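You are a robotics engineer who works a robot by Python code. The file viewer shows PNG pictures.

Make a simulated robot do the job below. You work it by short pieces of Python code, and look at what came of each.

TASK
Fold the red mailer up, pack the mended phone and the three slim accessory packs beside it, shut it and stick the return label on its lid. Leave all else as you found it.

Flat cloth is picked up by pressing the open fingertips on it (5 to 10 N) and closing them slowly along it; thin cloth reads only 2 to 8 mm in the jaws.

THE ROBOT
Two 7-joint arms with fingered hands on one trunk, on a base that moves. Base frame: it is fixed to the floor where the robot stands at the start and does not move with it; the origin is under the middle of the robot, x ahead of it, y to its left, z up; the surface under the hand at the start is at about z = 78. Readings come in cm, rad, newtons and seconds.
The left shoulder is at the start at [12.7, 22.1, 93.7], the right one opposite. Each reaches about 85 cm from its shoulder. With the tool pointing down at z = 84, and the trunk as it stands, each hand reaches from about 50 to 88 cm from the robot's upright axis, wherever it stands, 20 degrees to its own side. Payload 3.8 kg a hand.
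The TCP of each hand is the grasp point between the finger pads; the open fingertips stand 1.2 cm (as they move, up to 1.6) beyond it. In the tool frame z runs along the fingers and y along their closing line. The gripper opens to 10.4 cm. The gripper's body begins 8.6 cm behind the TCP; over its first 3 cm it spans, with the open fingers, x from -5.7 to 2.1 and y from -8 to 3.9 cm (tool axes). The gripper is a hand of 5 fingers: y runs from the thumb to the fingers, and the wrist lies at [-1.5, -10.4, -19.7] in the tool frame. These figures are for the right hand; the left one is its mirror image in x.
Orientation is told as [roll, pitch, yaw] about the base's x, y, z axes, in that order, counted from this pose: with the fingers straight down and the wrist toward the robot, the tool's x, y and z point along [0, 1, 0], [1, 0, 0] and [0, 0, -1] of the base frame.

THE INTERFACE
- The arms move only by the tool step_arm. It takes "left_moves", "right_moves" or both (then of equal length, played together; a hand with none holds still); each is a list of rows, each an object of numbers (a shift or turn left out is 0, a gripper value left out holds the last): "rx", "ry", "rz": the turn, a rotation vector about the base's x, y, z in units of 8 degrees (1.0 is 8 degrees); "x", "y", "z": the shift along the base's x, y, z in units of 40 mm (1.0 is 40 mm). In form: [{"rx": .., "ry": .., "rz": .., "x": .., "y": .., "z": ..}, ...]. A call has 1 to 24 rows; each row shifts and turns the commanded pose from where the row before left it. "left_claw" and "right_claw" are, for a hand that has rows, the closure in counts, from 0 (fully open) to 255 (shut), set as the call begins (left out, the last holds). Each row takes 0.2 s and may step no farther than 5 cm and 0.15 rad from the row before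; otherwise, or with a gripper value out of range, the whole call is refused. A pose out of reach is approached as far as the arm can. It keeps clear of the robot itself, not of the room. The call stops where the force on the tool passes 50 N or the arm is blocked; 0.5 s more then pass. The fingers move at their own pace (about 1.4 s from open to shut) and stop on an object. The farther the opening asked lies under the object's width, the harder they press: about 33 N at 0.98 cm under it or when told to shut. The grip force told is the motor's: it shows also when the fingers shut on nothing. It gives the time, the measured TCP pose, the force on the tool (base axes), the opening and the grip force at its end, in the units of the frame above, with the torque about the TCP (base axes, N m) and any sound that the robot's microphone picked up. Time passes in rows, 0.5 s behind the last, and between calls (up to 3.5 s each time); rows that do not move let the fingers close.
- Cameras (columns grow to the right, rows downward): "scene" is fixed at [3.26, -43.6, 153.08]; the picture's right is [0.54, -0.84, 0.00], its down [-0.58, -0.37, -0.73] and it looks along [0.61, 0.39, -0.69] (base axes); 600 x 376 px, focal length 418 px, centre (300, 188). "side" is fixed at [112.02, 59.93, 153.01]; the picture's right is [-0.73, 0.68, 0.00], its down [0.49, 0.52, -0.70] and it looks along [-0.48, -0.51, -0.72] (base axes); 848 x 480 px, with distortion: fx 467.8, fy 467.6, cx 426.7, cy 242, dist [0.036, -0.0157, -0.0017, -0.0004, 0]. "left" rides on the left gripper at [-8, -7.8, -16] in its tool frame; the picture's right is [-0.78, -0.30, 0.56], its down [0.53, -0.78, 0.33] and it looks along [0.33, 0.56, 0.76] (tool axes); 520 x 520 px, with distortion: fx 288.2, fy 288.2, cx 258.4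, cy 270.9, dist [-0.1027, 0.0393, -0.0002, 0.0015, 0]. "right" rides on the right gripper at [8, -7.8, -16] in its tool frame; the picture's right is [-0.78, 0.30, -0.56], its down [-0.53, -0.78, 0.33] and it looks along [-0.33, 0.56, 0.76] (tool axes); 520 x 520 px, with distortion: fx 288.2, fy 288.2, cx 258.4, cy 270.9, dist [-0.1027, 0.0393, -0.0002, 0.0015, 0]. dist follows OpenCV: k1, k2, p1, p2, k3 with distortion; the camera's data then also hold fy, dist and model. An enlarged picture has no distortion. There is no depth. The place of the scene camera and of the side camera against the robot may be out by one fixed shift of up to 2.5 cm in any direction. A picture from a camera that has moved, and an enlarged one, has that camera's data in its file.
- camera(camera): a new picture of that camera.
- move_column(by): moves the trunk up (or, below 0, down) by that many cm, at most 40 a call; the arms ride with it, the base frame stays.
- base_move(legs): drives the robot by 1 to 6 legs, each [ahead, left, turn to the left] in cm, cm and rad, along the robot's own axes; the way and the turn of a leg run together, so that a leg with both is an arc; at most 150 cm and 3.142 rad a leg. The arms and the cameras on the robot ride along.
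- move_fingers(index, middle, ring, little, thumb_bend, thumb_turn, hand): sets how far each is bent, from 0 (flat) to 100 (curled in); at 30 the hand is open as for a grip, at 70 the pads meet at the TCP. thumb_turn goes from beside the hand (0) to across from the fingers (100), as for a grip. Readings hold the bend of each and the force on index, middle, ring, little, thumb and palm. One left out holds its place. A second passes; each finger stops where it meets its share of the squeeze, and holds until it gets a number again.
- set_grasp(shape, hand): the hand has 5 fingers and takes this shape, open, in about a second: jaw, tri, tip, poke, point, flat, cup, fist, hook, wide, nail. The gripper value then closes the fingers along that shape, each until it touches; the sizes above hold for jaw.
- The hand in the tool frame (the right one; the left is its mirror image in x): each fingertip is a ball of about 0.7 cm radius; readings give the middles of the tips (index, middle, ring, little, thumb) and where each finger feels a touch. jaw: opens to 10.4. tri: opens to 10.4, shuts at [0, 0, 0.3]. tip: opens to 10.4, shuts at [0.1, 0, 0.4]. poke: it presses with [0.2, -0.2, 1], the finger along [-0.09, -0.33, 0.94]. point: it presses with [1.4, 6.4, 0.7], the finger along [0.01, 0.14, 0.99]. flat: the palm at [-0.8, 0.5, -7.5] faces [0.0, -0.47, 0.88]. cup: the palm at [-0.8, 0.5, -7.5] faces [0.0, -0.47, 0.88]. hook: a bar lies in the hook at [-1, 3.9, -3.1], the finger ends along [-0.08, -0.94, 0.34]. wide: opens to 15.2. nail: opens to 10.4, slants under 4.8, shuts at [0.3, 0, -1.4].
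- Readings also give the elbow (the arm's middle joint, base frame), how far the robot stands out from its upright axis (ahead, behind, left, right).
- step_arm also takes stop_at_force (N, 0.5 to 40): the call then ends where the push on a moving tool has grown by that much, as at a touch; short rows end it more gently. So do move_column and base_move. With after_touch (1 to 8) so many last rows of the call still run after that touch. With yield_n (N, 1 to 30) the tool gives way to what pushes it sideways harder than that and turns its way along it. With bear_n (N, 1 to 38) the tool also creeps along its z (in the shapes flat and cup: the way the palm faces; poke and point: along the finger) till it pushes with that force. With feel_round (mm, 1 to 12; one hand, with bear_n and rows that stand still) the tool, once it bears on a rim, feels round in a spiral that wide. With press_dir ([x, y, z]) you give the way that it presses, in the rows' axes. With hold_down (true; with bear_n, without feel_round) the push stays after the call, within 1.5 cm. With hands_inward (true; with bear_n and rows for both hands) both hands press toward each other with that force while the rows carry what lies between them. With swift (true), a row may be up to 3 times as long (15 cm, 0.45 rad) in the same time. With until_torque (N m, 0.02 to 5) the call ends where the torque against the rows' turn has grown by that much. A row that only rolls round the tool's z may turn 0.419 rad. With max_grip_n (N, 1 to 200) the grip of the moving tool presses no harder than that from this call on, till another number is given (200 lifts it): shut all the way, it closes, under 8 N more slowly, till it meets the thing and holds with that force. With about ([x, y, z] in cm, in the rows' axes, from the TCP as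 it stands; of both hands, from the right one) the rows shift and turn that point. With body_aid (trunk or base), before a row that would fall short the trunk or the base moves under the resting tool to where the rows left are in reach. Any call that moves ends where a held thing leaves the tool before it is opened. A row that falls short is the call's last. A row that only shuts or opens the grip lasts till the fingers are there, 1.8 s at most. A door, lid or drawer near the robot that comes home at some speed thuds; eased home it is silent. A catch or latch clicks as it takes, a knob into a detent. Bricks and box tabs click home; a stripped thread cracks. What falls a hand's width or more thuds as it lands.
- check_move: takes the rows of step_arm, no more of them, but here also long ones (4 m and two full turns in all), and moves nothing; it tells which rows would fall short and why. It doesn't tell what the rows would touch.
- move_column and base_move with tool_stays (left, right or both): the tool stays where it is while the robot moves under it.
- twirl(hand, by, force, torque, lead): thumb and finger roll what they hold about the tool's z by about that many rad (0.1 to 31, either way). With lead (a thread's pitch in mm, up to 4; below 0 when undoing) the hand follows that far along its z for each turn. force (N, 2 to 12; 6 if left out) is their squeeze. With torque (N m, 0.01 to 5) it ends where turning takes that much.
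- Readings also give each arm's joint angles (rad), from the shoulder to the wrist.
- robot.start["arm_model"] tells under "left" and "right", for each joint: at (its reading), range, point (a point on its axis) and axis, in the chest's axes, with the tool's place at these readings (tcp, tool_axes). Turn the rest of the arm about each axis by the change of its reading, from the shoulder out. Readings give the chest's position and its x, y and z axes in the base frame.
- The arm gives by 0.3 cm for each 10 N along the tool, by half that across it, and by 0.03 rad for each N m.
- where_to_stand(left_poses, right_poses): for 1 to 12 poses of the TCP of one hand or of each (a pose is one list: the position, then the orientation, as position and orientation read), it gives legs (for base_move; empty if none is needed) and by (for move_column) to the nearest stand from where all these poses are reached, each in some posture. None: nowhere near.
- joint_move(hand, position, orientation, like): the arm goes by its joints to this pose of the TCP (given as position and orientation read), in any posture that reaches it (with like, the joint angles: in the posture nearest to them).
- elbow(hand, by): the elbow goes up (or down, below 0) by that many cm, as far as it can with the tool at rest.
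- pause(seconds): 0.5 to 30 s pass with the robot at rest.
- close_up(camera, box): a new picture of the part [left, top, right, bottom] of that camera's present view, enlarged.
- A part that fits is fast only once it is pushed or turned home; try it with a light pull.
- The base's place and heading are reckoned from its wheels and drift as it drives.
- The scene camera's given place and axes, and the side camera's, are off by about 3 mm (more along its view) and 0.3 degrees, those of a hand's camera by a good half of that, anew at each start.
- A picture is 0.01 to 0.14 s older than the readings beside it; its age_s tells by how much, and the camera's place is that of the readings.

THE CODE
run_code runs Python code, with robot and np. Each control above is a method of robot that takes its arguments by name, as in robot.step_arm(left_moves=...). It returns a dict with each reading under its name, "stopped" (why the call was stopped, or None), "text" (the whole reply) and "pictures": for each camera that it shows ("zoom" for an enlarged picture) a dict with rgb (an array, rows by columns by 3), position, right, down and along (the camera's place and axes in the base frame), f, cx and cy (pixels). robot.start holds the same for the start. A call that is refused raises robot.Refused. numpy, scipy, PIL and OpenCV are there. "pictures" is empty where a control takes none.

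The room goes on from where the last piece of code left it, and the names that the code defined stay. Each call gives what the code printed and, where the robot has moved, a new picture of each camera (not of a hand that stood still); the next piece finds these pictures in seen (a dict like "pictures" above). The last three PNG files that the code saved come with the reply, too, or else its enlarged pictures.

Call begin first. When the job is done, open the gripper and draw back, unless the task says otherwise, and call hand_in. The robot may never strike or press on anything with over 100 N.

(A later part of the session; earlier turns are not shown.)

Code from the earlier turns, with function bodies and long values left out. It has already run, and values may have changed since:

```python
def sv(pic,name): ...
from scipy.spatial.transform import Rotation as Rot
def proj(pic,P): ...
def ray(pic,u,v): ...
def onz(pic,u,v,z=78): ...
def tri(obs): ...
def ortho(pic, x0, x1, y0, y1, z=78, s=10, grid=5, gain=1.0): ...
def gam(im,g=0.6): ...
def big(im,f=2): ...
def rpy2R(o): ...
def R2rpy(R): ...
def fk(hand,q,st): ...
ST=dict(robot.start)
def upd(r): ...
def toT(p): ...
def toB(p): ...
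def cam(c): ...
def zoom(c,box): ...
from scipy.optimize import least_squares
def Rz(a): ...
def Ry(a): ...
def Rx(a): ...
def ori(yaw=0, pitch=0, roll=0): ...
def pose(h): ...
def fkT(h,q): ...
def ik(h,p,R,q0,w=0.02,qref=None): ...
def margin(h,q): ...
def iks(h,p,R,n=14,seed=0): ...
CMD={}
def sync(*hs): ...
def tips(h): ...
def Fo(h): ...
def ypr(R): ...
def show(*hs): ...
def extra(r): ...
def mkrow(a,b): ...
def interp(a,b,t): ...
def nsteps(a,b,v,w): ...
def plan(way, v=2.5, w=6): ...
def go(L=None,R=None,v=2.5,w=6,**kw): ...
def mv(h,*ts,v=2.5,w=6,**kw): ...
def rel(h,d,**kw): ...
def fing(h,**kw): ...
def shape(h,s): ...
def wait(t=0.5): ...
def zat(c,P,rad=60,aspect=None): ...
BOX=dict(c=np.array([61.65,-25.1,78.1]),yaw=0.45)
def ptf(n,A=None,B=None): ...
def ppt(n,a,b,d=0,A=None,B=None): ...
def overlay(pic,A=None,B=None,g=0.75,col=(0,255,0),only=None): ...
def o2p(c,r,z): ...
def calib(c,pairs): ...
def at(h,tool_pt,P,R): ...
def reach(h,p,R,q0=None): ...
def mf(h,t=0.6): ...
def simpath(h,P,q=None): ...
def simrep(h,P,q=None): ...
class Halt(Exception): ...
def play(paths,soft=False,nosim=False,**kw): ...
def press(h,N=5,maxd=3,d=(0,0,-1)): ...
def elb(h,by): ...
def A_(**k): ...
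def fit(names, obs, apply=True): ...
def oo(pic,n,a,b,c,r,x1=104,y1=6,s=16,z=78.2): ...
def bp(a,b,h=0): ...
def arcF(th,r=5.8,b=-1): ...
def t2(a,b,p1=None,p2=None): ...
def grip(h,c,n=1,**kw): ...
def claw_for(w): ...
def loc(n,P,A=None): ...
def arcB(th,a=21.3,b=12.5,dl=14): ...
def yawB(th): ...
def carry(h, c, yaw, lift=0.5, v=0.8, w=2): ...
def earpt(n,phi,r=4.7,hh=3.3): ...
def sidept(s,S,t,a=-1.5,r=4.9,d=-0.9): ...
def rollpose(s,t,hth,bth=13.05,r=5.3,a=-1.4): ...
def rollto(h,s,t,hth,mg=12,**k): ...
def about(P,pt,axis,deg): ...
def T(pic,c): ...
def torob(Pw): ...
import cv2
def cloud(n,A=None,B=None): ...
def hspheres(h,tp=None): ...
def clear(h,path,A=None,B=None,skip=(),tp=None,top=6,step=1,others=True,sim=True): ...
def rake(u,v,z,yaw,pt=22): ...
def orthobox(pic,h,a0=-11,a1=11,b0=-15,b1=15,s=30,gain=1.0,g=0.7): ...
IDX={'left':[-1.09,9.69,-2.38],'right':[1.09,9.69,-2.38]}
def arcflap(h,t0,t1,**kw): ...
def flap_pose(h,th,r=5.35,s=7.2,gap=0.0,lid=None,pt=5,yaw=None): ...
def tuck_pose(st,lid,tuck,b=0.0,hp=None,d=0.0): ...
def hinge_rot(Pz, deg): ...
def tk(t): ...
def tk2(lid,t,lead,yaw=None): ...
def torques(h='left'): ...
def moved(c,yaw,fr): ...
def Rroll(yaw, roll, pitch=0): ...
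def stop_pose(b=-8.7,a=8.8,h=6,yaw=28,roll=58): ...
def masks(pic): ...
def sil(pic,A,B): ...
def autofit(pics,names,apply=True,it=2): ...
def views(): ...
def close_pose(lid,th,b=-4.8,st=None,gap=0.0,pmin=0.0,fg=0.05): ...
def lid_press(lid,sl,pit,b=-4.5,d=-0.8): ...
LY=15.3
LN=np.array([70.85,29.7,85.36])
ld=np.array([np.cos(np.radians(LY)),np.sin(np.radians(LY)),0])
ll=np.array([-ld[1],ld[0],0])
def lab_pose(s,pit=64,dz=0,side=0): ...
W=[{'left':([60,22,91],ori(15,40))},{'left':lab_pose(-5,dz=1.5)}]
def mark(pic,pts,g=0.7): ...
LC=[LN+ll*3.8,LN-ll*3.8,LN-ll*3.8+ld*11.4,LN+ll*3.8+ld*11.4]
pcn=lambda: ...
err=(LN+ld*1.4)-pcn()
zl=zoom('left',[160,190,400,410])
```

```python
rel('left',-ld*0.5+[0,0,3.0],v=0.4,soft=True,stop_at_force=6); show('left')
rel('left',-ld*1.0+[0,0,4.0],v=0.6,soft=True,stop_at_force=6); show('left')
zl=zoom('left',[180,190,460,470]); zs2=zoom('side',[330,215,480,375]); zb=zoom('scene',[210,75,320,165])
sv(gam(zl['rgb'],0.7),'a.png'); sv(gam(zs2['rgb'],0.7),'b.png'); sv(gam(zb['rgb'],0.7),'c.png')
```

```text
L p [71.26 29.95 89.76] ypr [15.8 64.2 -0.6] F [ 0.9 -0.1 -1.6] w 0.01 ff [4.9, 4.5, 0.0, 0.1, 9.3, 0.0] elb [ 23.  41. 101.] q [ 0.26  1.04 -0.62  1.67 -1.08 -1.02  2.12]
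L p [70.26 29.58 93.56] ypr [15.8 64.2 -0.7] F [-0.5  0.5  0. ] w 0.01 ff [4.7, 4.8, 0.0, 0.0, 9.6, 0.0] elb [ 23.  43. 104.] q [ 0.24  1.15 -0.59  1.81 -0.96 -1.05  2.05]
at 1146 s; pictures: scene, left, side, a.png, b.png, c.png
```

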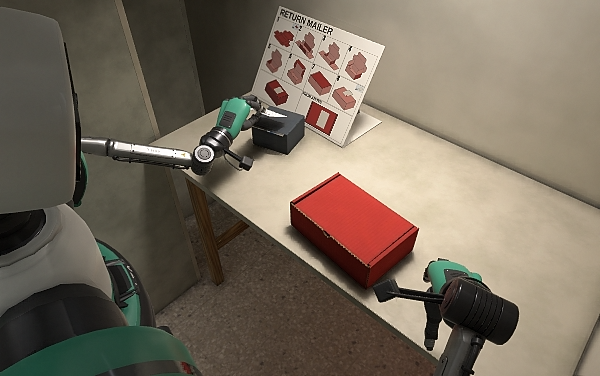

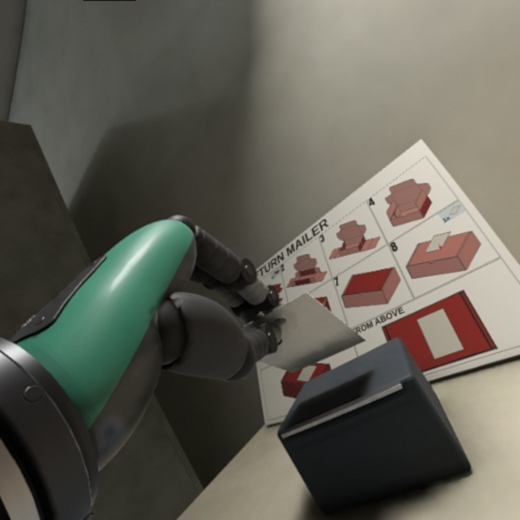

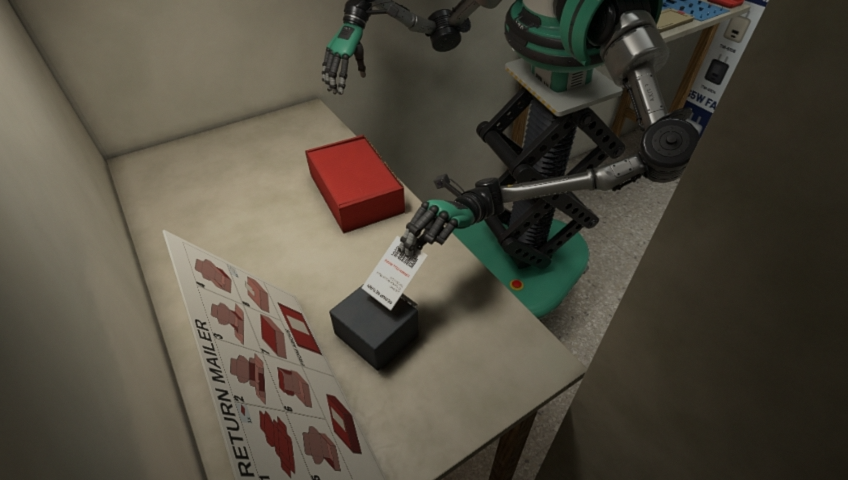

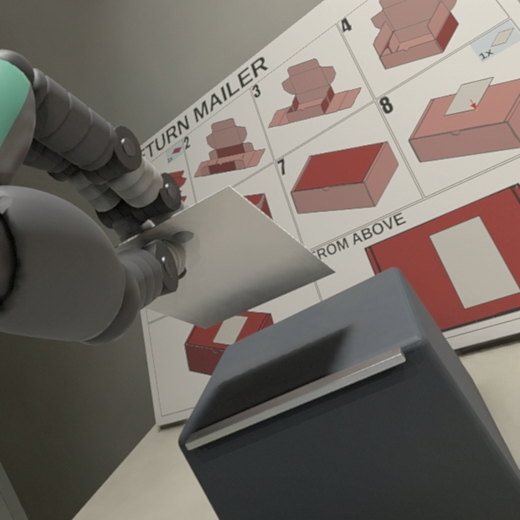

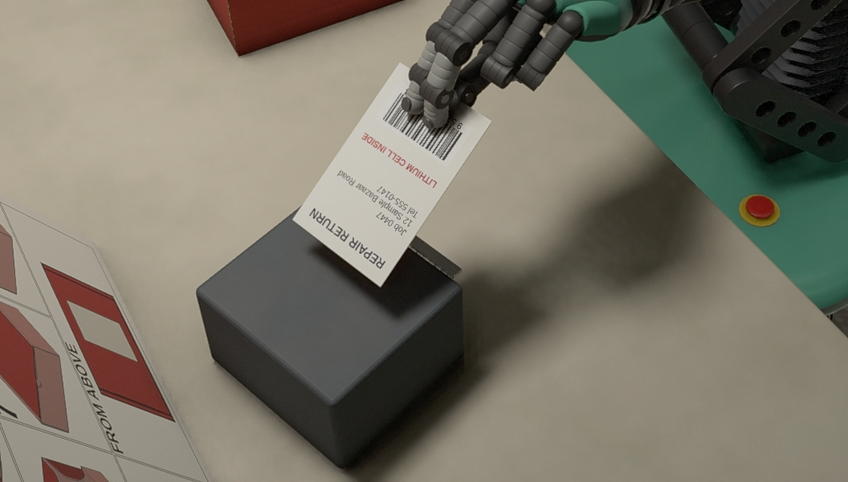

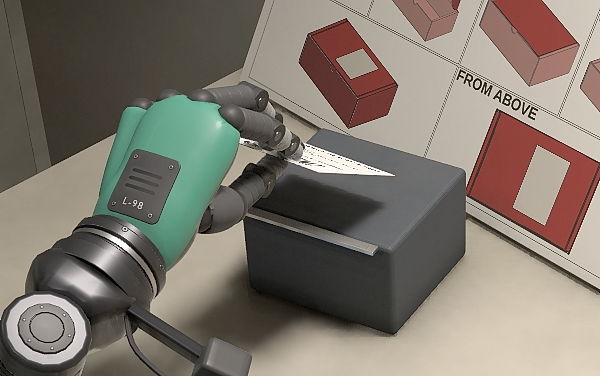

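```python
LL=np.array([[0,-3.8,0],[11.4,-3.8,0],[11.4,3.8,0],[0,3.8,0]],float)  # near-right, far-right, far-left, near-left
def labfit(obs,x0):
    def res(x):
        Rm=Rot.from_rotvec(x[3:]).as_matrix(); out=[]
        for pic,i,c_,r_ in obs:
            Pw=x[:3]+Rm@LL[i]; uv=np.array(proj(pic,Pw[None])).ravel()
            out+=list((uv-[c_,r_])/pic['f']*np.linalg.norm(Pw-pic['position']))
        return np.array(out)
    s=least_squares(res,x0); print('res',np.round(np.linalg.norm(s.fun.reshape(-1,2),axis=1),2))
    return s.x[:3],Rot.from_rotvec(s.x[3:]).as_matrix()
Lo,LR=labfit([(zs2,0,399,62),(zl,0,229,186),(zb,0,319,173),(zs2,1,294,219),(zl,1,335,271),(zb,1,395,176),(zs2,2,381,287),(zl,2,204,329),(zs2,3,491,121)],np.r_[69,29,94,0,0.4,0.27])
print(np.round(Lo+LL@LR.T,2), np.round(Rot.from_matrix(LR).as_euler('ZYX',degrees=True),1))
p,R=pose('left'); LoT=R.T@(Lo-p); LRT=R.T@LR
print(np.round(LoT,2)); print(np.round(LRT,3))
```

```text
res [0.09 0.12 0.16 0.04 0.13 0.14 0.1  0.1  0.09]
[[70.04 25.59 93.87]
 [79.32 28.3  87.84]
 [77.46 35.65 88.26]
 [68.17 32.94 94.3 ]] [16.3 31.9  3.8]
[ 0.   -0.04 -1.31]
[[ 0.02  0.99 -0.11]
 [-0.12  0.11  0.99]
 [ 0.99 -0.01  0.12]]
at 1146 s; pictures: none, as the robot has not moved
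```

```python
def lab_place(pitch,dz=0,af=17.8,b=-1.9,hp_off=0):
    Rl=Rot.from_euler('ZYX',[BOX['yaw'],pitch,0],degrees=True).as_matrix()
    far=ppt('lid',af,b,-0.17)+[0,0,dz]
    o=far-Rl[:,0]*11.4
    Rh_=Rl@LRT.T; ph=o-Rh_@LoT
    if hp_off:
        pc_=ph+Rh_@np.array([0,0,0.35]); Q=Rot.from_rotvec(Rl[:,1]*np.radians(hp_off)).as_matrix()
        Rh_=Q@Rh_; ph=pc_-Rh_@np.array([0,0,0.35])
    return (ph,Rh_)
print([np.round(x,1) for x in (lab_place(25)[0],lab_place(15)[0])])
W=[{'left':([63,18,95],CMD['left'][1])},{'left':lab_place(26,dz=4.5)},{'left':lab_place(26,dz=2)}]
P=plan(W,v=1.2,w=3); simrep('left',P['left']); clear('left',P['left'],skip=('table',))
play(P); show('left')
shape('right','flat'); wait(0.8)
for i in range(3): fing('right',middle=100,ring=100,little=100)
print(ST['right_fingertips'])
def labcorners():
    p,R=pose('left'); return (p+R@LoT)+LL@(R@LRT).T
TG=[ppt('lid',af_,b_,-0.17) for af_,b_ in ((29.2,-5.7),(17.8,-5.7),(17.8,1.9),(29.2,1.9))]
zl=zoom('left',[180,190,460,470]); zs2=zoom('side',[295,115,445,245]); zb=zoom('scene',[270,150,430,295])
sv(mark(zl,labcorners()),'a.png'); sv(mark(zs2,list(labcorners())+TG),'b.png'); sv(mark(zb,list(labcorners())+TG),'c.png')
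```

```text
[array([60. , -8.8, 90.4]), array([59.4, -8.7, 88.7])]
sim left err 0.03 elb v 24.6 42.0 z 91.3 end [26. 25. 91.] wr zmin 89.1 marg [1.37 0.8  1.5  0.42 1.47 0.67 0.96] q [ 0.47  0.4  -1.06  1.76 -1.39 -1.21  1.79]
clear left [('heel-F', 5.2, 37), ('thumb-lid', 5.5, 37), ('heel-lid', 6.0, 37), ('heel-tuck', 6.0, 37), ('mid-lid', 6.5, 37), ('idx-lid', 6.5, 37)]
L p [59.75 -8.61 92.7 ] ypr [  4.8  70.2 -10.5] F [-0.5  0.1  0.2] w 0.01 ff [5.2, 4.8, 0.0, 0.0, 10.1, 0.0] elb [26. 26. 92.] q [ 0.46  0.43 -1.07  1.79 -1.39 -1.19  1.75]
[[1.04, 9.37, -2.1], [-0.86, -1.31, -5.1], [-2.42, -1.74, -5.64], [-3.75, -1.48, -6.31], [4.1, 5.68, -4.72]]
at 1160 s; pictures: scene, right, left, side, a.png, b.png, c.png
```

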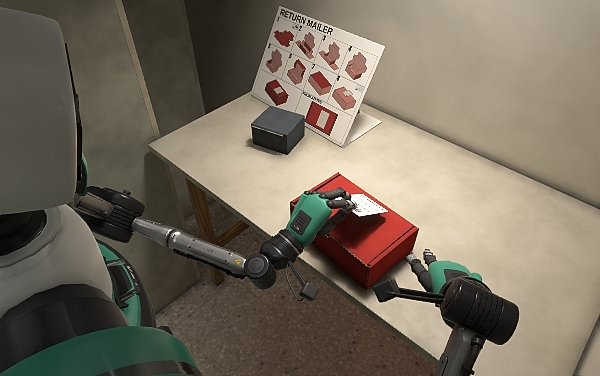

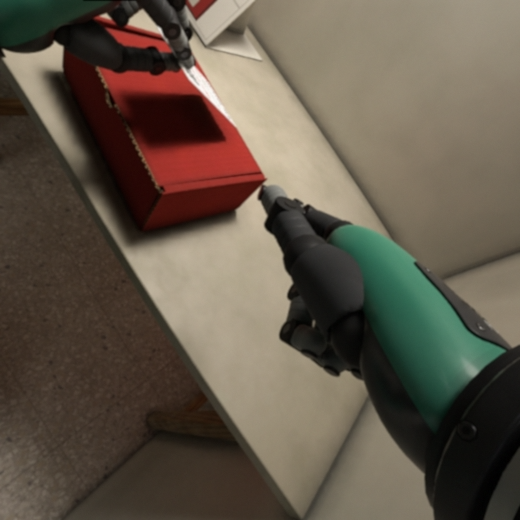

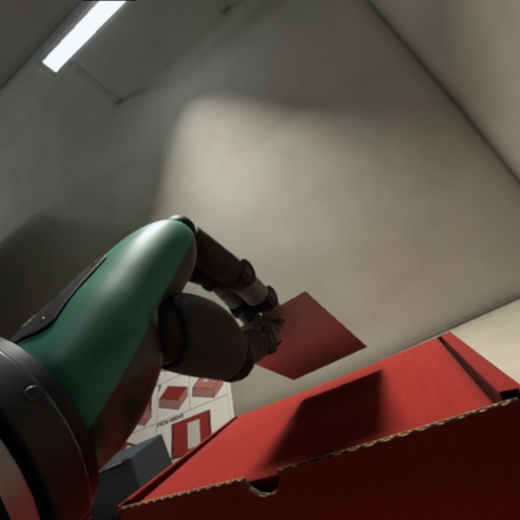

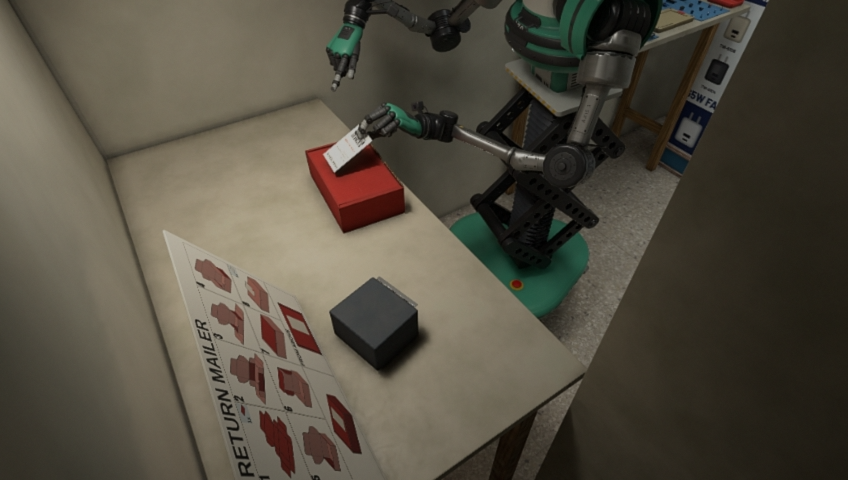

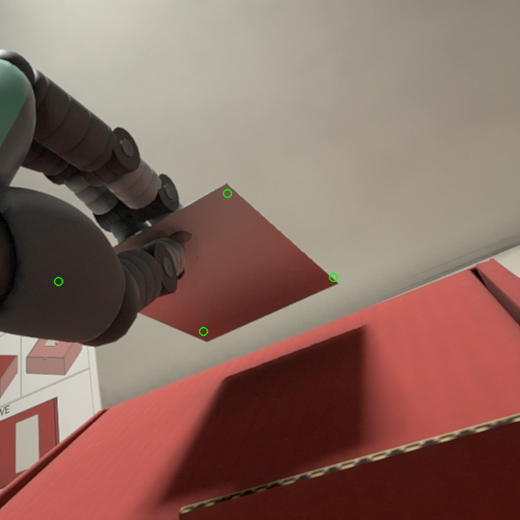

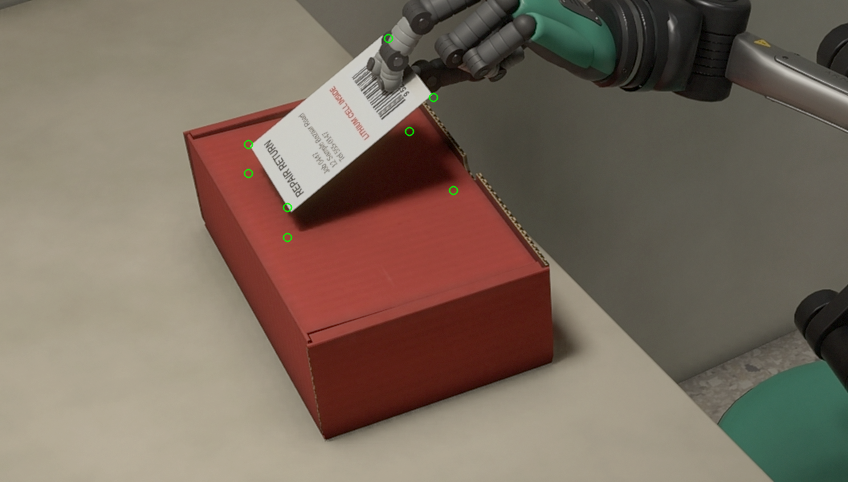

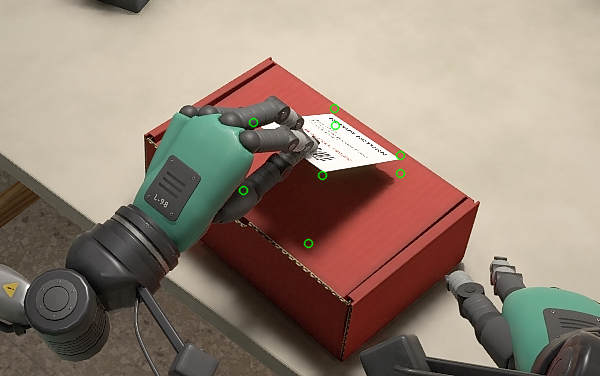

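```python
W=[lab_place(26,dz=0.3,af=17.7),lab_place(23,af=17.7,hp_off=4),lab_place(19,af=17.7,hp_off=9),lab_place(17,af=17.7,hp_off=12)]
P=plan([{'left':w_} for w_ in W],v=0.3,w=2); simrep('left',P['left']); clear('left',P['left'],skip=('table',))
play(P,soft=True,stop_at_force=3.5); show('left')
zl=zoom('left',[180,230,460,510]); zs2=zoom('side',[295,115,445,245]); zb=zoom('scene',[270,150,430,295])
sv(mark(zl,TG),'a.png'); sv(mark(zs2,TG),'b.png'); sv(mark(zb,TG),'c.png')
IDX['right']=list(np.array(ST['right_fingertips'][0]))
def rpress(af,b,dz=0,yaw=55,pt=-8):
    Rr=ori(yaw,pt); return (ppt('lid',af,b,-0.9)+[0,0,dz]-Rr@np.array(IDX['right']),Rr)
P=plan([{'right':([56,-27,94],ori(45,0))},{'right':rpress(18.9,-2.6,4)},{'right':rpress(18.9,-2.6,0.3)}],v=1.5); simrep('right',P['right']); clear('right',P['right'],skip=('table',))
```

```text
sim left err 0.0 elb v 24.3 24.5 z 90.8 end [25. 24. 91.] wr zmin 86.8 marg [1.59 0.79 1.49 0.76 1.44 0.79 1.17] q [ 0.44  0.39 -1.08  1.71 -1.39 -1.22  1.82]
clear left [('thumb-lid', 2.2, 13), ('mid-lid', 3.0, 13), ('idx-lid', 3.1, 13), ('thumb-tuck', 3.8, 13), ('heel-F', 4.0, 8), ('thumb-F', 4.1, 13)]
L p [59.25 -8.53 89.46] ypr [ 3.8 67.2 -9.6] F [-0.2  0.4 -0.2] w 0.01 ff [4.9, 5.5, 0.0, 0.1, 10.0, 0.0] elb [25. 25. 91.] q [ 0.43  0.42 -1.07  1.75 -1.38 -1.19  1.78]
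sim right err 0.02 elb v -42.8 -32.5 z 95.5 end [ 29. -32. 101.] wr zmin 106.8 marg [1.7  0.54 1.97 0.61 1.84 0.42 2.26] q [ 1.05  0.14 -0.59  1.04  0.92 -1.44 -0.75]
clear right [('idx-lid', 0.4, 16), ('idx-B', 2.8, 16), ('thumb-lid', 3.5, 16), ('mid-SR', 5.1, 16), ('mid-IR', 5.2, 16), ('mid-dR', 5.3, 16)]
at 1163 s; pictures: scene, left, side, a.png, b.png, c.png
```

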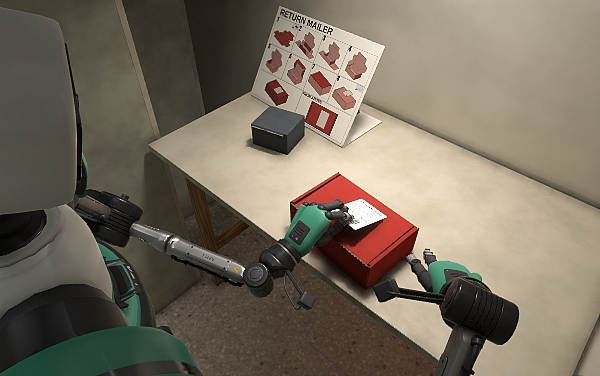

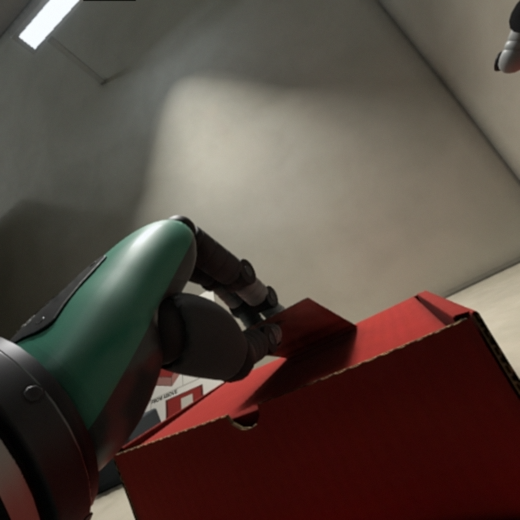

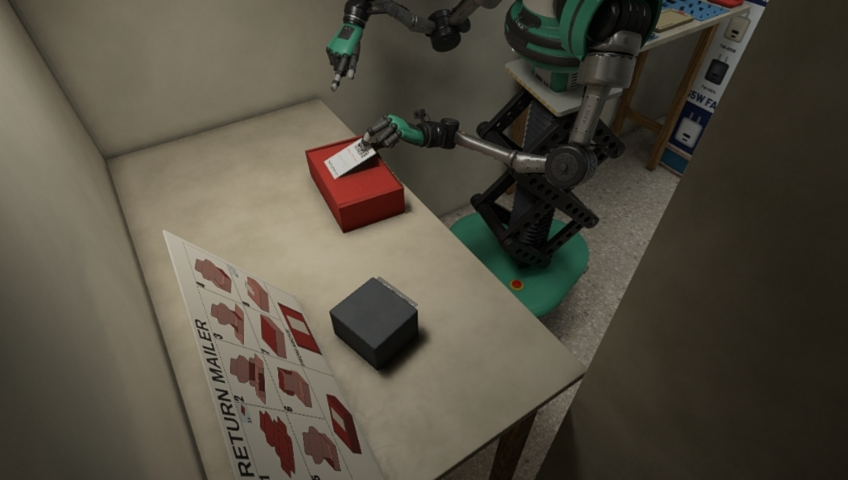

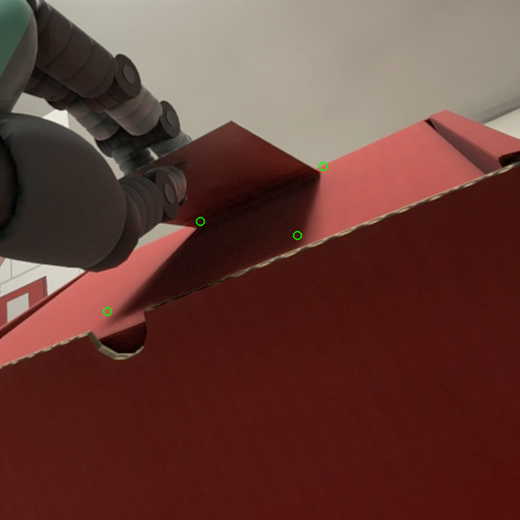

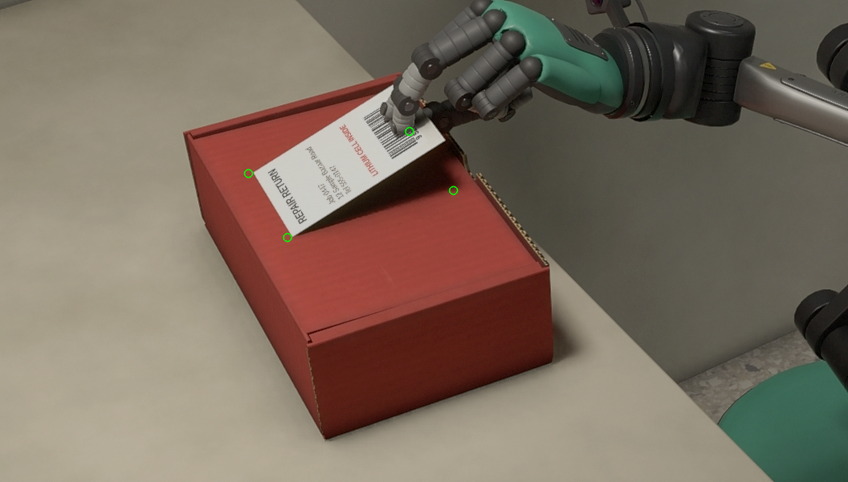

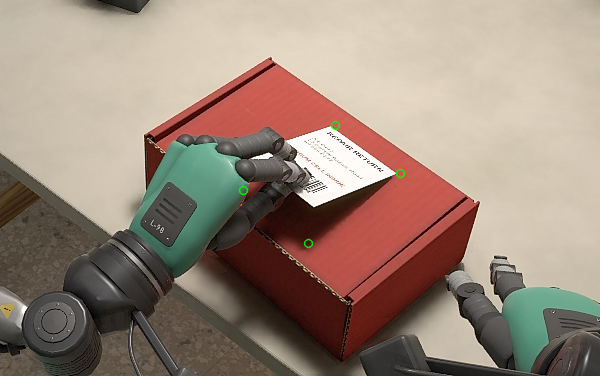

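```python
ea=bp(1,0,0)-bp(0,0,0)
rel('left',0.15*ea+[0,0,-1.0],v=0.2,soft=True,stop_at_force=2.5); show('left'); print(mf('left'))
sync('right')
play(plan([{'right':([56,-27,94],ori(45,0))},{'right':rpress(19.0,-2.6,4)},{'right':rpress(19.0,-2.6,1.2)}],v=1.5)); show('right')
print(np.round(loc('lid',tips('right')[0]),2))
zl=zoom('left',[180,230,460,510]); zs2=zoom('side',[295,105,445,245]); zb=zoom('scene',[270,150,430,295])
sv(mark(zl,TG),'a.png'); sv(mark(zs2,TG),'b.png'); sv(mark(zb,TG),'c.png')
```

```text
L p [59.36 -8.63 88.44] ypr [ 3.8 67.2 -9.5] F [1.1 0.5 1.1] w 0.01 ff [5.0, 5.2, 0.1, 0.0, 9.7, 0.1] elb [26. 25. 91.] q [ 0.43  0.41 -1.08  1.71 -1.4  -1.19  1.81]
[0.23 0.14 0.3 ]
R p [ 63.44 -18.8   86.82] ypr [55.2 -8.1  0.2] F [ 0.4  0.5 -0.2] w 3.91 ff [0.0, 0.0, 0.0, 0.0, 0.1, 0.0] elb [ 29. -33. 102.] q [ 1.05  0.14 -0.59  1.08  0.89 -1.45 -0.68]
[19.07 -2.31 -2.16]
at 1169 s; pictures: scene, right, left, side, a.png, b.png, c.png
```

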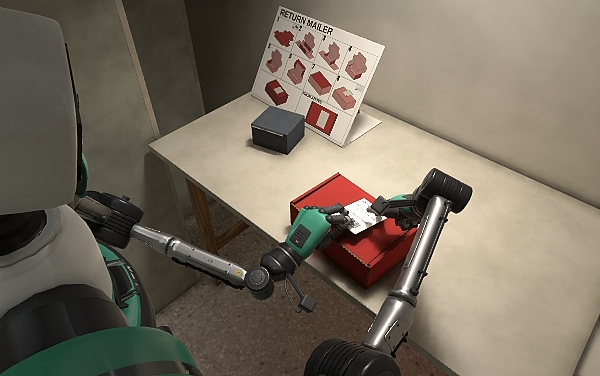

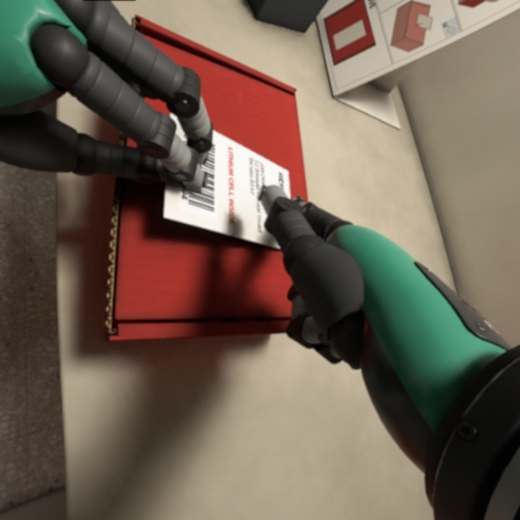

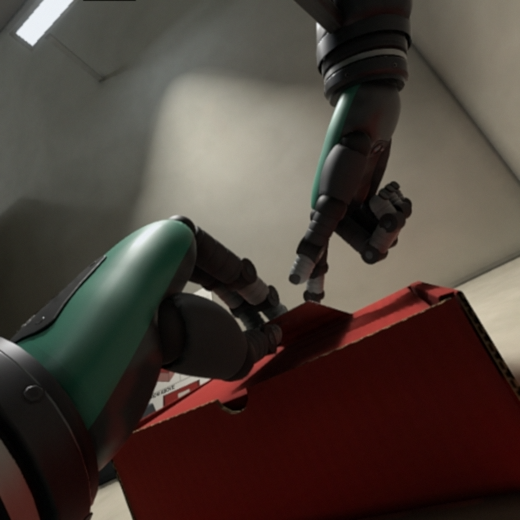

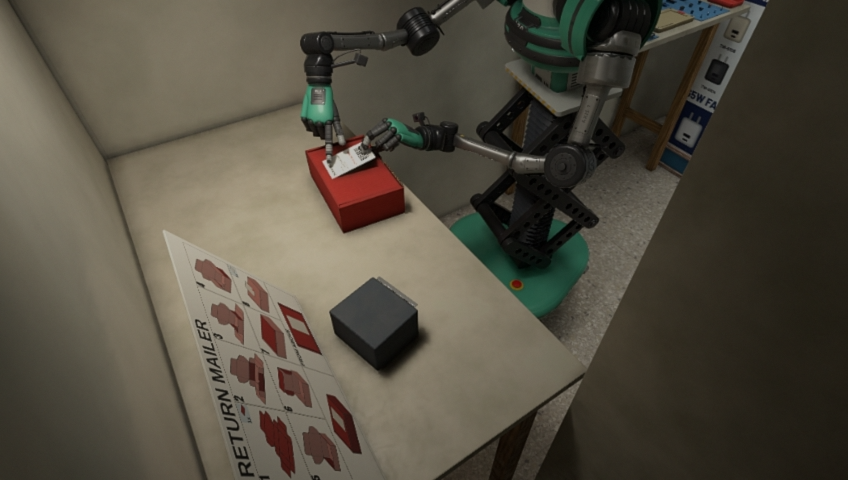

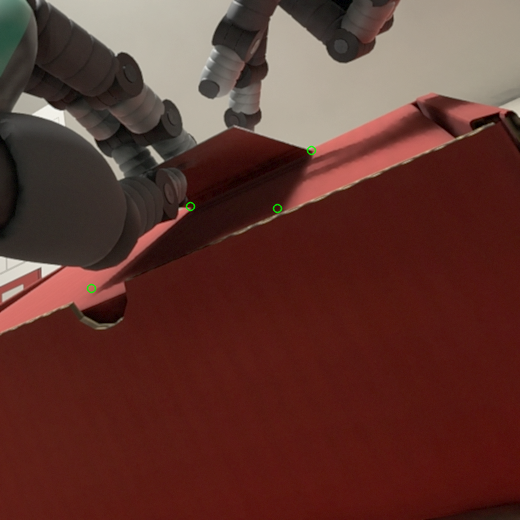

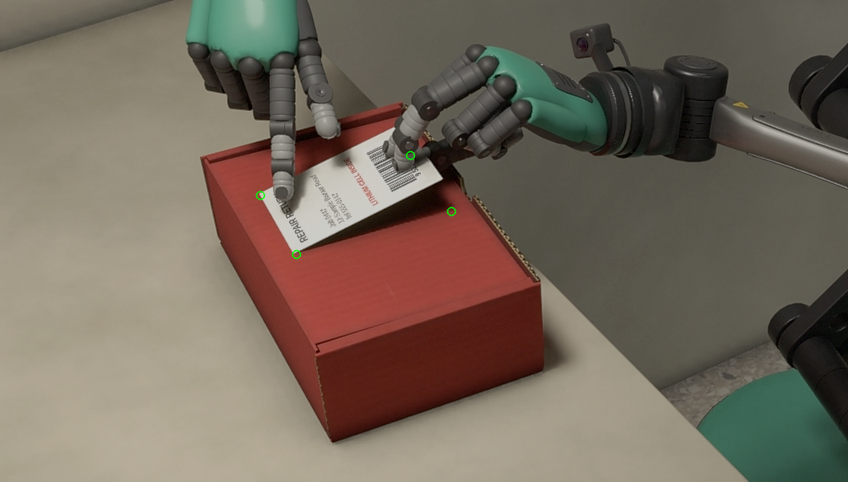

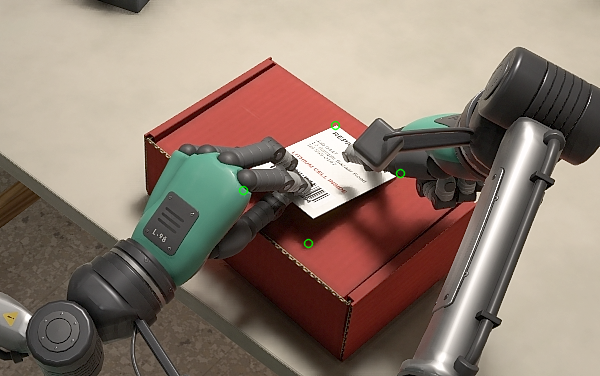

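```python
press('right',2,1.6); show('right'); print(np.round(loc('lid',tips('right')[0]),2))
r=robot.step_arm(right_moves=[{}]*5,bear_n=2.5,press_dir=[0,0,-1],hold_down=True); upd(r); print(r['stopped']); show('right')
grip('left',claw_for(0.9),n=3,max_grip_n=200); show('left','right')
zs2=zoom('side',[295,105,445,245]); sv(mark(zs2,TG),'a.png')
rel('left',-2.2*ea+[0,0,0.1],v=0.3,soft=True,stop_at_force=4); show('left','right')
rel('left',-3*ea+[0,0,1.0],v=0.6,soft=True,stop_at_force=4); show('left','right')
zs2=zoom('side',[295,105,445,245]); sv(mark(zs2,TG),'b.png'); sv(mark(cam('right'),TG),'c.png')
```

```text
press right 1.2 first touch [ 63.5  -18.99  85.79] now [ 63.49 -18.99  85.8 ]
R p [ 63.49 -18.99  85.8 ] ypr [55.2 -7.8  0.1] F [-0.  -0.5  1.6] w 3.92 ff [1.1, 0.0, 0.0, 0.0, 0.0, 0.0] elb [ 29. -33. 101.] q [ 1.03  0.14 -0.59  1.06  0.89 -1.42 -0.7 ]
[18.95 -2.41 -1.26]
None
R p [ 63.53 -18.97  85.59] ypr [55.2 -7.7  0.2] F [ 0.2 -0.9  2.4] w 3.92 ff [2.3, 0.0, 0.0, 0.0, 0.0, 0.0] elb [ 29. -33. 101.] q [ 1.03  0.14 -0.59  1.06  0.89 -1.42 -0.7 ]
  >> right_still pressing with: 2.5
L p [59.35 -8.62 88.46] ypr [ 3.7 67.1 -9.6] F [-0.3  0.  -0.1] w 1.01 ff [0.0, 0.0, 0.1, 0.0, 0.2, 0.0] elb [26. 25. 91.] q [ 0.43  0.41 -1.08  1.71 -1.4  -1.19  1.81]
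R p [ 63.53 -18.96  85.57] ypr [55.4 -7.7  0.2] F [-0.7  0.7  2. ] w 3.92 ff [2.0, 0.0, 0.1, 0.0, 0.0, 0.0] elb [ 29. -33. 101.] q [ 1.03  0.14 -0.59  1.06  0.89 -1.42 -0.7 ]
  >> right_still pressing with: 2.5
L p [57.38 -8.35 88.45] ypr [ 3.7 67.1 -9.6] F [ 0.   0.  -0.3] w 1.17 ff [0.0, 0.0, 0.0, 0.0, 0.1, 0.0] elb [24. 26. 91.] q [ 0.39  0.43 -1.09  1.77 -1.42 -1.22  1.79]
R p [ 63.6  -18.92  85.35] ypr [55.2 -7.9  0.2] F [ 0.2 -0.6  1.2] w 3.91 ff [1.4, 0.0, 0.1, 0.0, 0.1, 0.1] elb [ 29. -33. 101.] q [ 1.03  0.13 -0.6   1.05  0.89 -1.42 -0.7 ]
  >> right_still pressing with: 2.5
L p [54.17 -8.15 89.61] ypr [ 3.7 67.1 -9.5] F [0.5 0.7 1. ] w 0.76 ff [0.0, 0.0, 0.0, 0.0, 0.0, 0.1] elb [22. 26. 91.] q [ 0.34  0.45 -1.11  1.87 -1.44 -1.26  1.73]
R p [ 63.58 -18.93  85.36] ypr [55.4 -7.6  0.2] F [-0.3 -0.6  1.6] w 3.91 ff [1.8, 0.0, 0.0, 0.0, 0.1, 0.0] elb [ 29. -32. 101.] q [ 1.03  0.13 -0.59  1.05  0.89 -1.42 -0.7 ]
at 1179 s; pictures: scene, right, left, side, a.png, b.png, c.png
```

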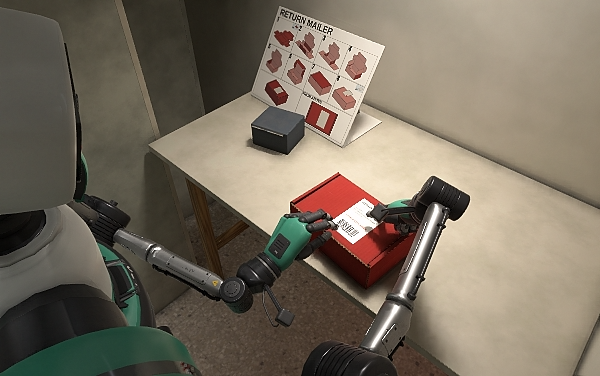

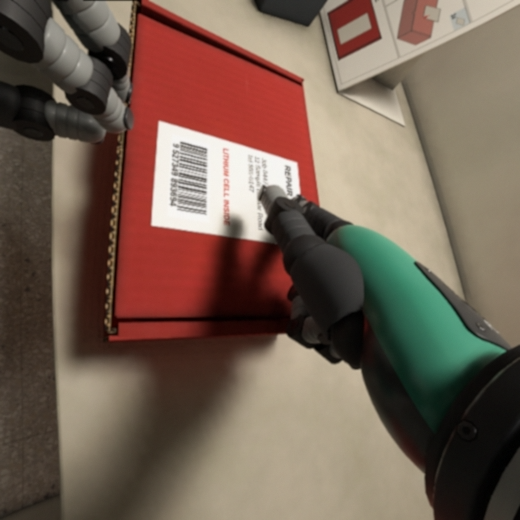

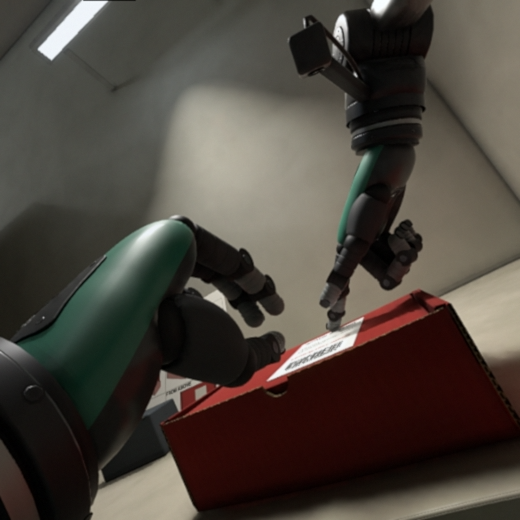

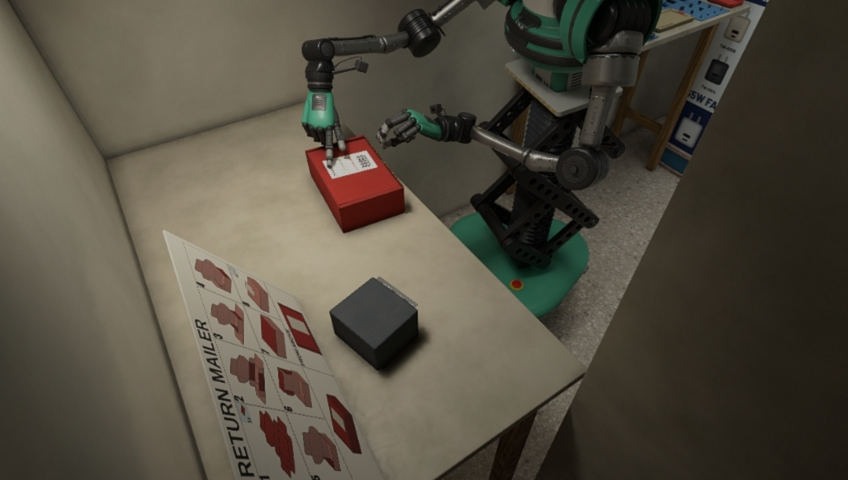

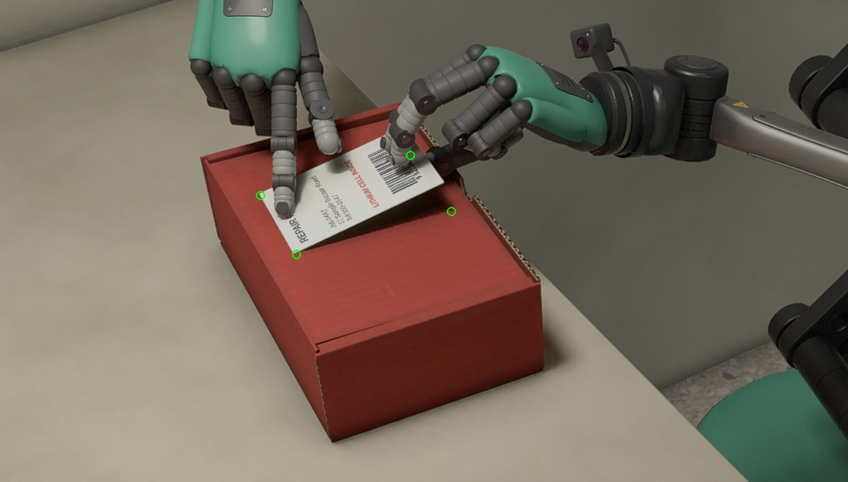

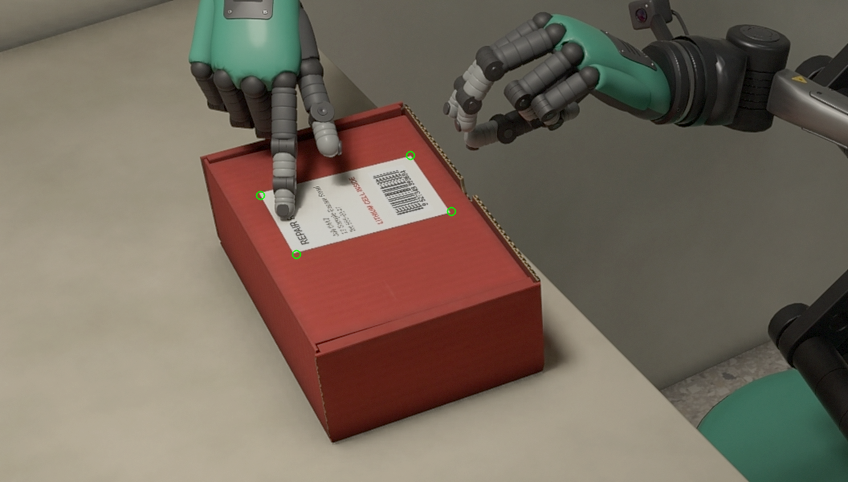

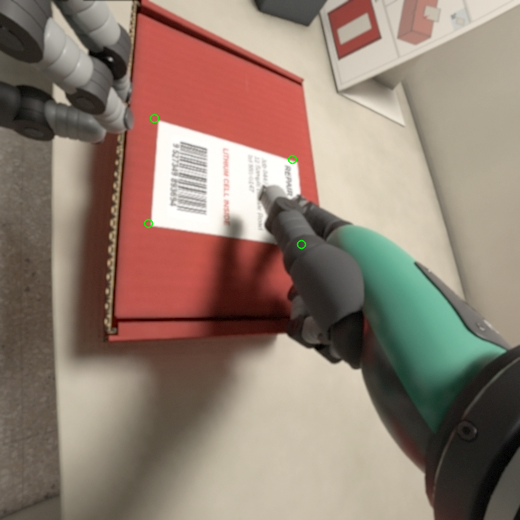

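```python
sync('right','left')
show('left','right')
print(TG)
```

```text
L p [54.17 -8.15 89.61] ypr [ 3.7 67.1 -9.5] F [0.5 0.7 1. ] w 0.76 ff [0.0, 0.0, 0.0, 0.0, 0.0, 0.1] elb [22. 26. 91.] q [ 0.34  0.45 -1.11  1.87 -1.44 -1.26  1.73]
R p [ 63.58 -18.93  85.36] ypr [55.4 -7.6  0.2] F [-0.3 -0.6  1.6] w 3.91 ff [1.8, 0.0, 0.0, 0.0, 0.1, 0.0] elb [ 29. -32. 101.] q [ 1.03  0.13 -0.59  1.05  0.89 -1.42 -0.7 ]
[array([ 57.33, -12.34,  85.61]), array([ 68.68, -13.46,  85.91]), array([69.42, -5.89, 85.91]), array([58.08, -4.78, 85.61])]
at 1179 s; pictures: none, as the robot has not moved
```

```python
P=plan([{'left':(CMD['left'][0]+np.array([-0.5,0,3.0]),None)},{'left':(np.array([56,6,97.]),ori(0,55))},{'left':(np.array([58,14,97.]),ori(0,35))}],2.0,5)
simrep('left',P['left'])
try:
    clear('left',P['left'])
except Exception as e: print(e)
```

```text
sim left err 0.0 elb v 26.3 44.0 z 90.3 end [ 22.  44. 106.] wr zmin 88.8 marg [1.34 0.83 1.47 0.05 1.42 0.73 1.28] q [ 0.19  1.24 -0.41  2.46 -0.12 -1.22  1.42]
clear left [('thumb-F', 3.6, 0), ('thumb-lid', 4.4, 0), ('thumb-tuck', 4.4, 0), ('mid-F', 5.3, 0), ('idx-F', 5.4, 0), ('mid-tuck', 5.8, 0)]
at 1179 s; pictures: none, as the robot has not moved
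```

```python
P=plan([{'left':(CMD['left'][0]+np.array([-0.5,0,3.0]),None)},{'left':(np.array([57,4,97.]),ori(0,55))},{'left':(np.array([61,11,97.]),ori(0,35))}],2.0,5)
simrep('left',P['left'])
play(P)
show('left','right')
z=zoom('side',[295,105,445,245]); sv(mark(z,TG),'a.png')
z=zoom('scene',[270,150,430,295]); sv(mark(z,TG),'b.png')
```

```text
sim left err 0.0 elb v 26.3 39.8 z 90.3 end [ 25.  40. 101.] wr zmin 88.8 marg [1.42 0.83 1.47 0.15 1.42 0.73 1.28] q [ 0.34  0.98 -0.5   2.34 -0.14 -1.25  1.22]
  >> right_still pressing with: 2.5
L p [61.14 10.98 96.87] ypr [ 0.1 35.1  0.1] F [-0.3  0.7 -0.3] w 0.76 ff [0.0, 0.0, 0.1, 0.0, 0.1, 0.1] elb [ 25.  40. 102.] q [ 0.36  1.03 -0.52  2.34 -0.11 -1.22  1.22]
R p [ 63.6  -18.94  85.31] ypr [55.3 -7.6  0.2] F [0.  0.3 2.6] w 3.91 ff [2.5, 0.0, 0.0, 0.0, 0.0, 0.1] elb [ 29. -32. 101.] q [ 1.03  0.13 -0.59  1.05  0.89 -1.41 -0.71]
at 1182 s; pictures: scene, left, side, a.png, b.png
```

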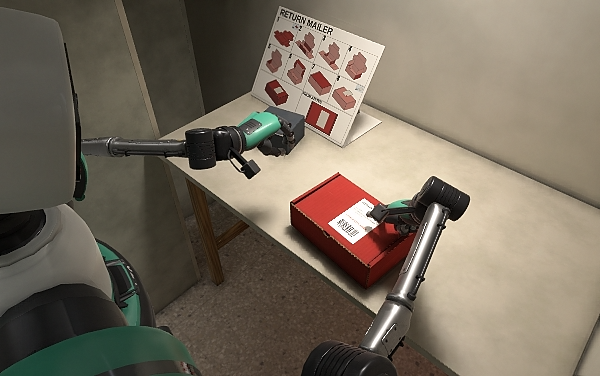

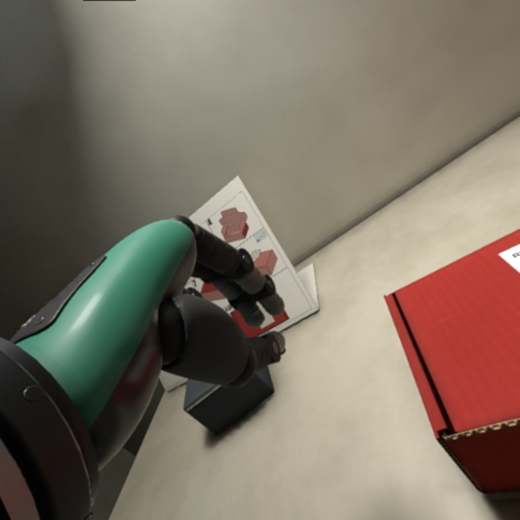

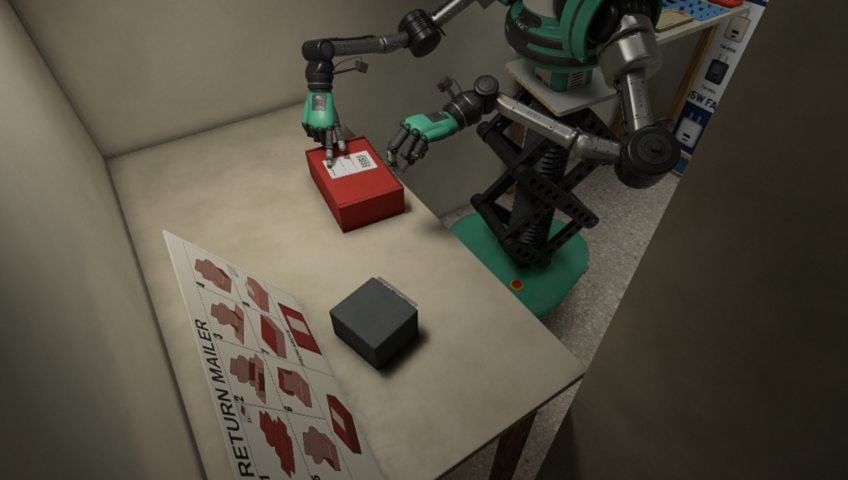

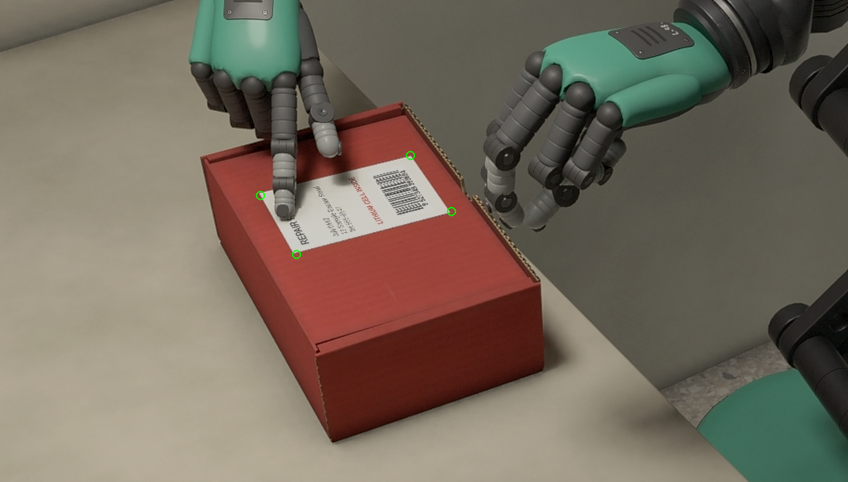

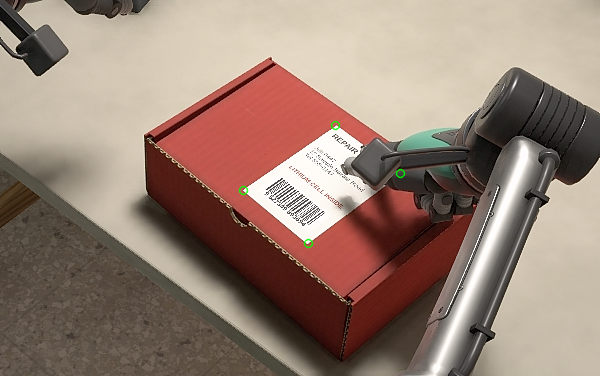

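```python
print(tips('right'))
sync('right')
for i in range(5):
    f=mf('right',0.5)[2]
    print('f',round(f,1),pose('right')[0])
    if f>5.5: break
    rel('right',[0,0,-0.12])
wait(1.0)
rel('right',[0,0,1.2])
mv('right',rpress(23.5,-1.9,0.9))
press('right',7,1.8)
wait(1.0)
show('right'); print(tips('right'))
z=zoom('side',[295,105,445,245]); sv(mark(z,TG),'a.png')
z=zoom('scene',[270,150,430,295]); sv(mark(z,TG),'b.png')
```

```text
[[ 67.93 -10.03  86.53]
 [ 64.41 -19.43  91.12]
 [ 65.66 -20.42  91.69]
 [ 66.89 -21.22  92.03]
 [ 63.47 -11.52  89.34]]
  >> right_still pressing with: 2.5
f 2.6 [ 63.59 -18.94  85.31]
f 3.1 [ 63.63 -18.91  85.28]
f 4.2 [ 63.65 -18.9   85.3 ]
f 5.0 [ 63.71 -18.92  85.24]
f 5.3 [ 63.79 -18.91  85.14]
press right 6.4 first touch [ 59.24 -17.75  85.55] now [ 59.24 -17.86  85.05]
R p [ 59.24 -17.86  85.06] ypr [54.7 -7.2 -0.1] F [-2.  -1.7  6. ] w 3.97 ff [6.0, 0.0, 0.0, 0.0, 0.0, 0.0] elb [ 25. -35.  98.] q [ 0.89  0.23 -0.62  1.35  0.89 -1.45 -0.57]
[[ 63.68  -8.92  86.41]
 [ 59.99 -18.38  90.88]
 [ 61.23 -19.38  91.45]
 [ 62.44 -20.2   91.8 ]
 [ 59.15 -10.45  89.11]]
at 1197 s; pictures: scene, right, side, a.png, b.png
```

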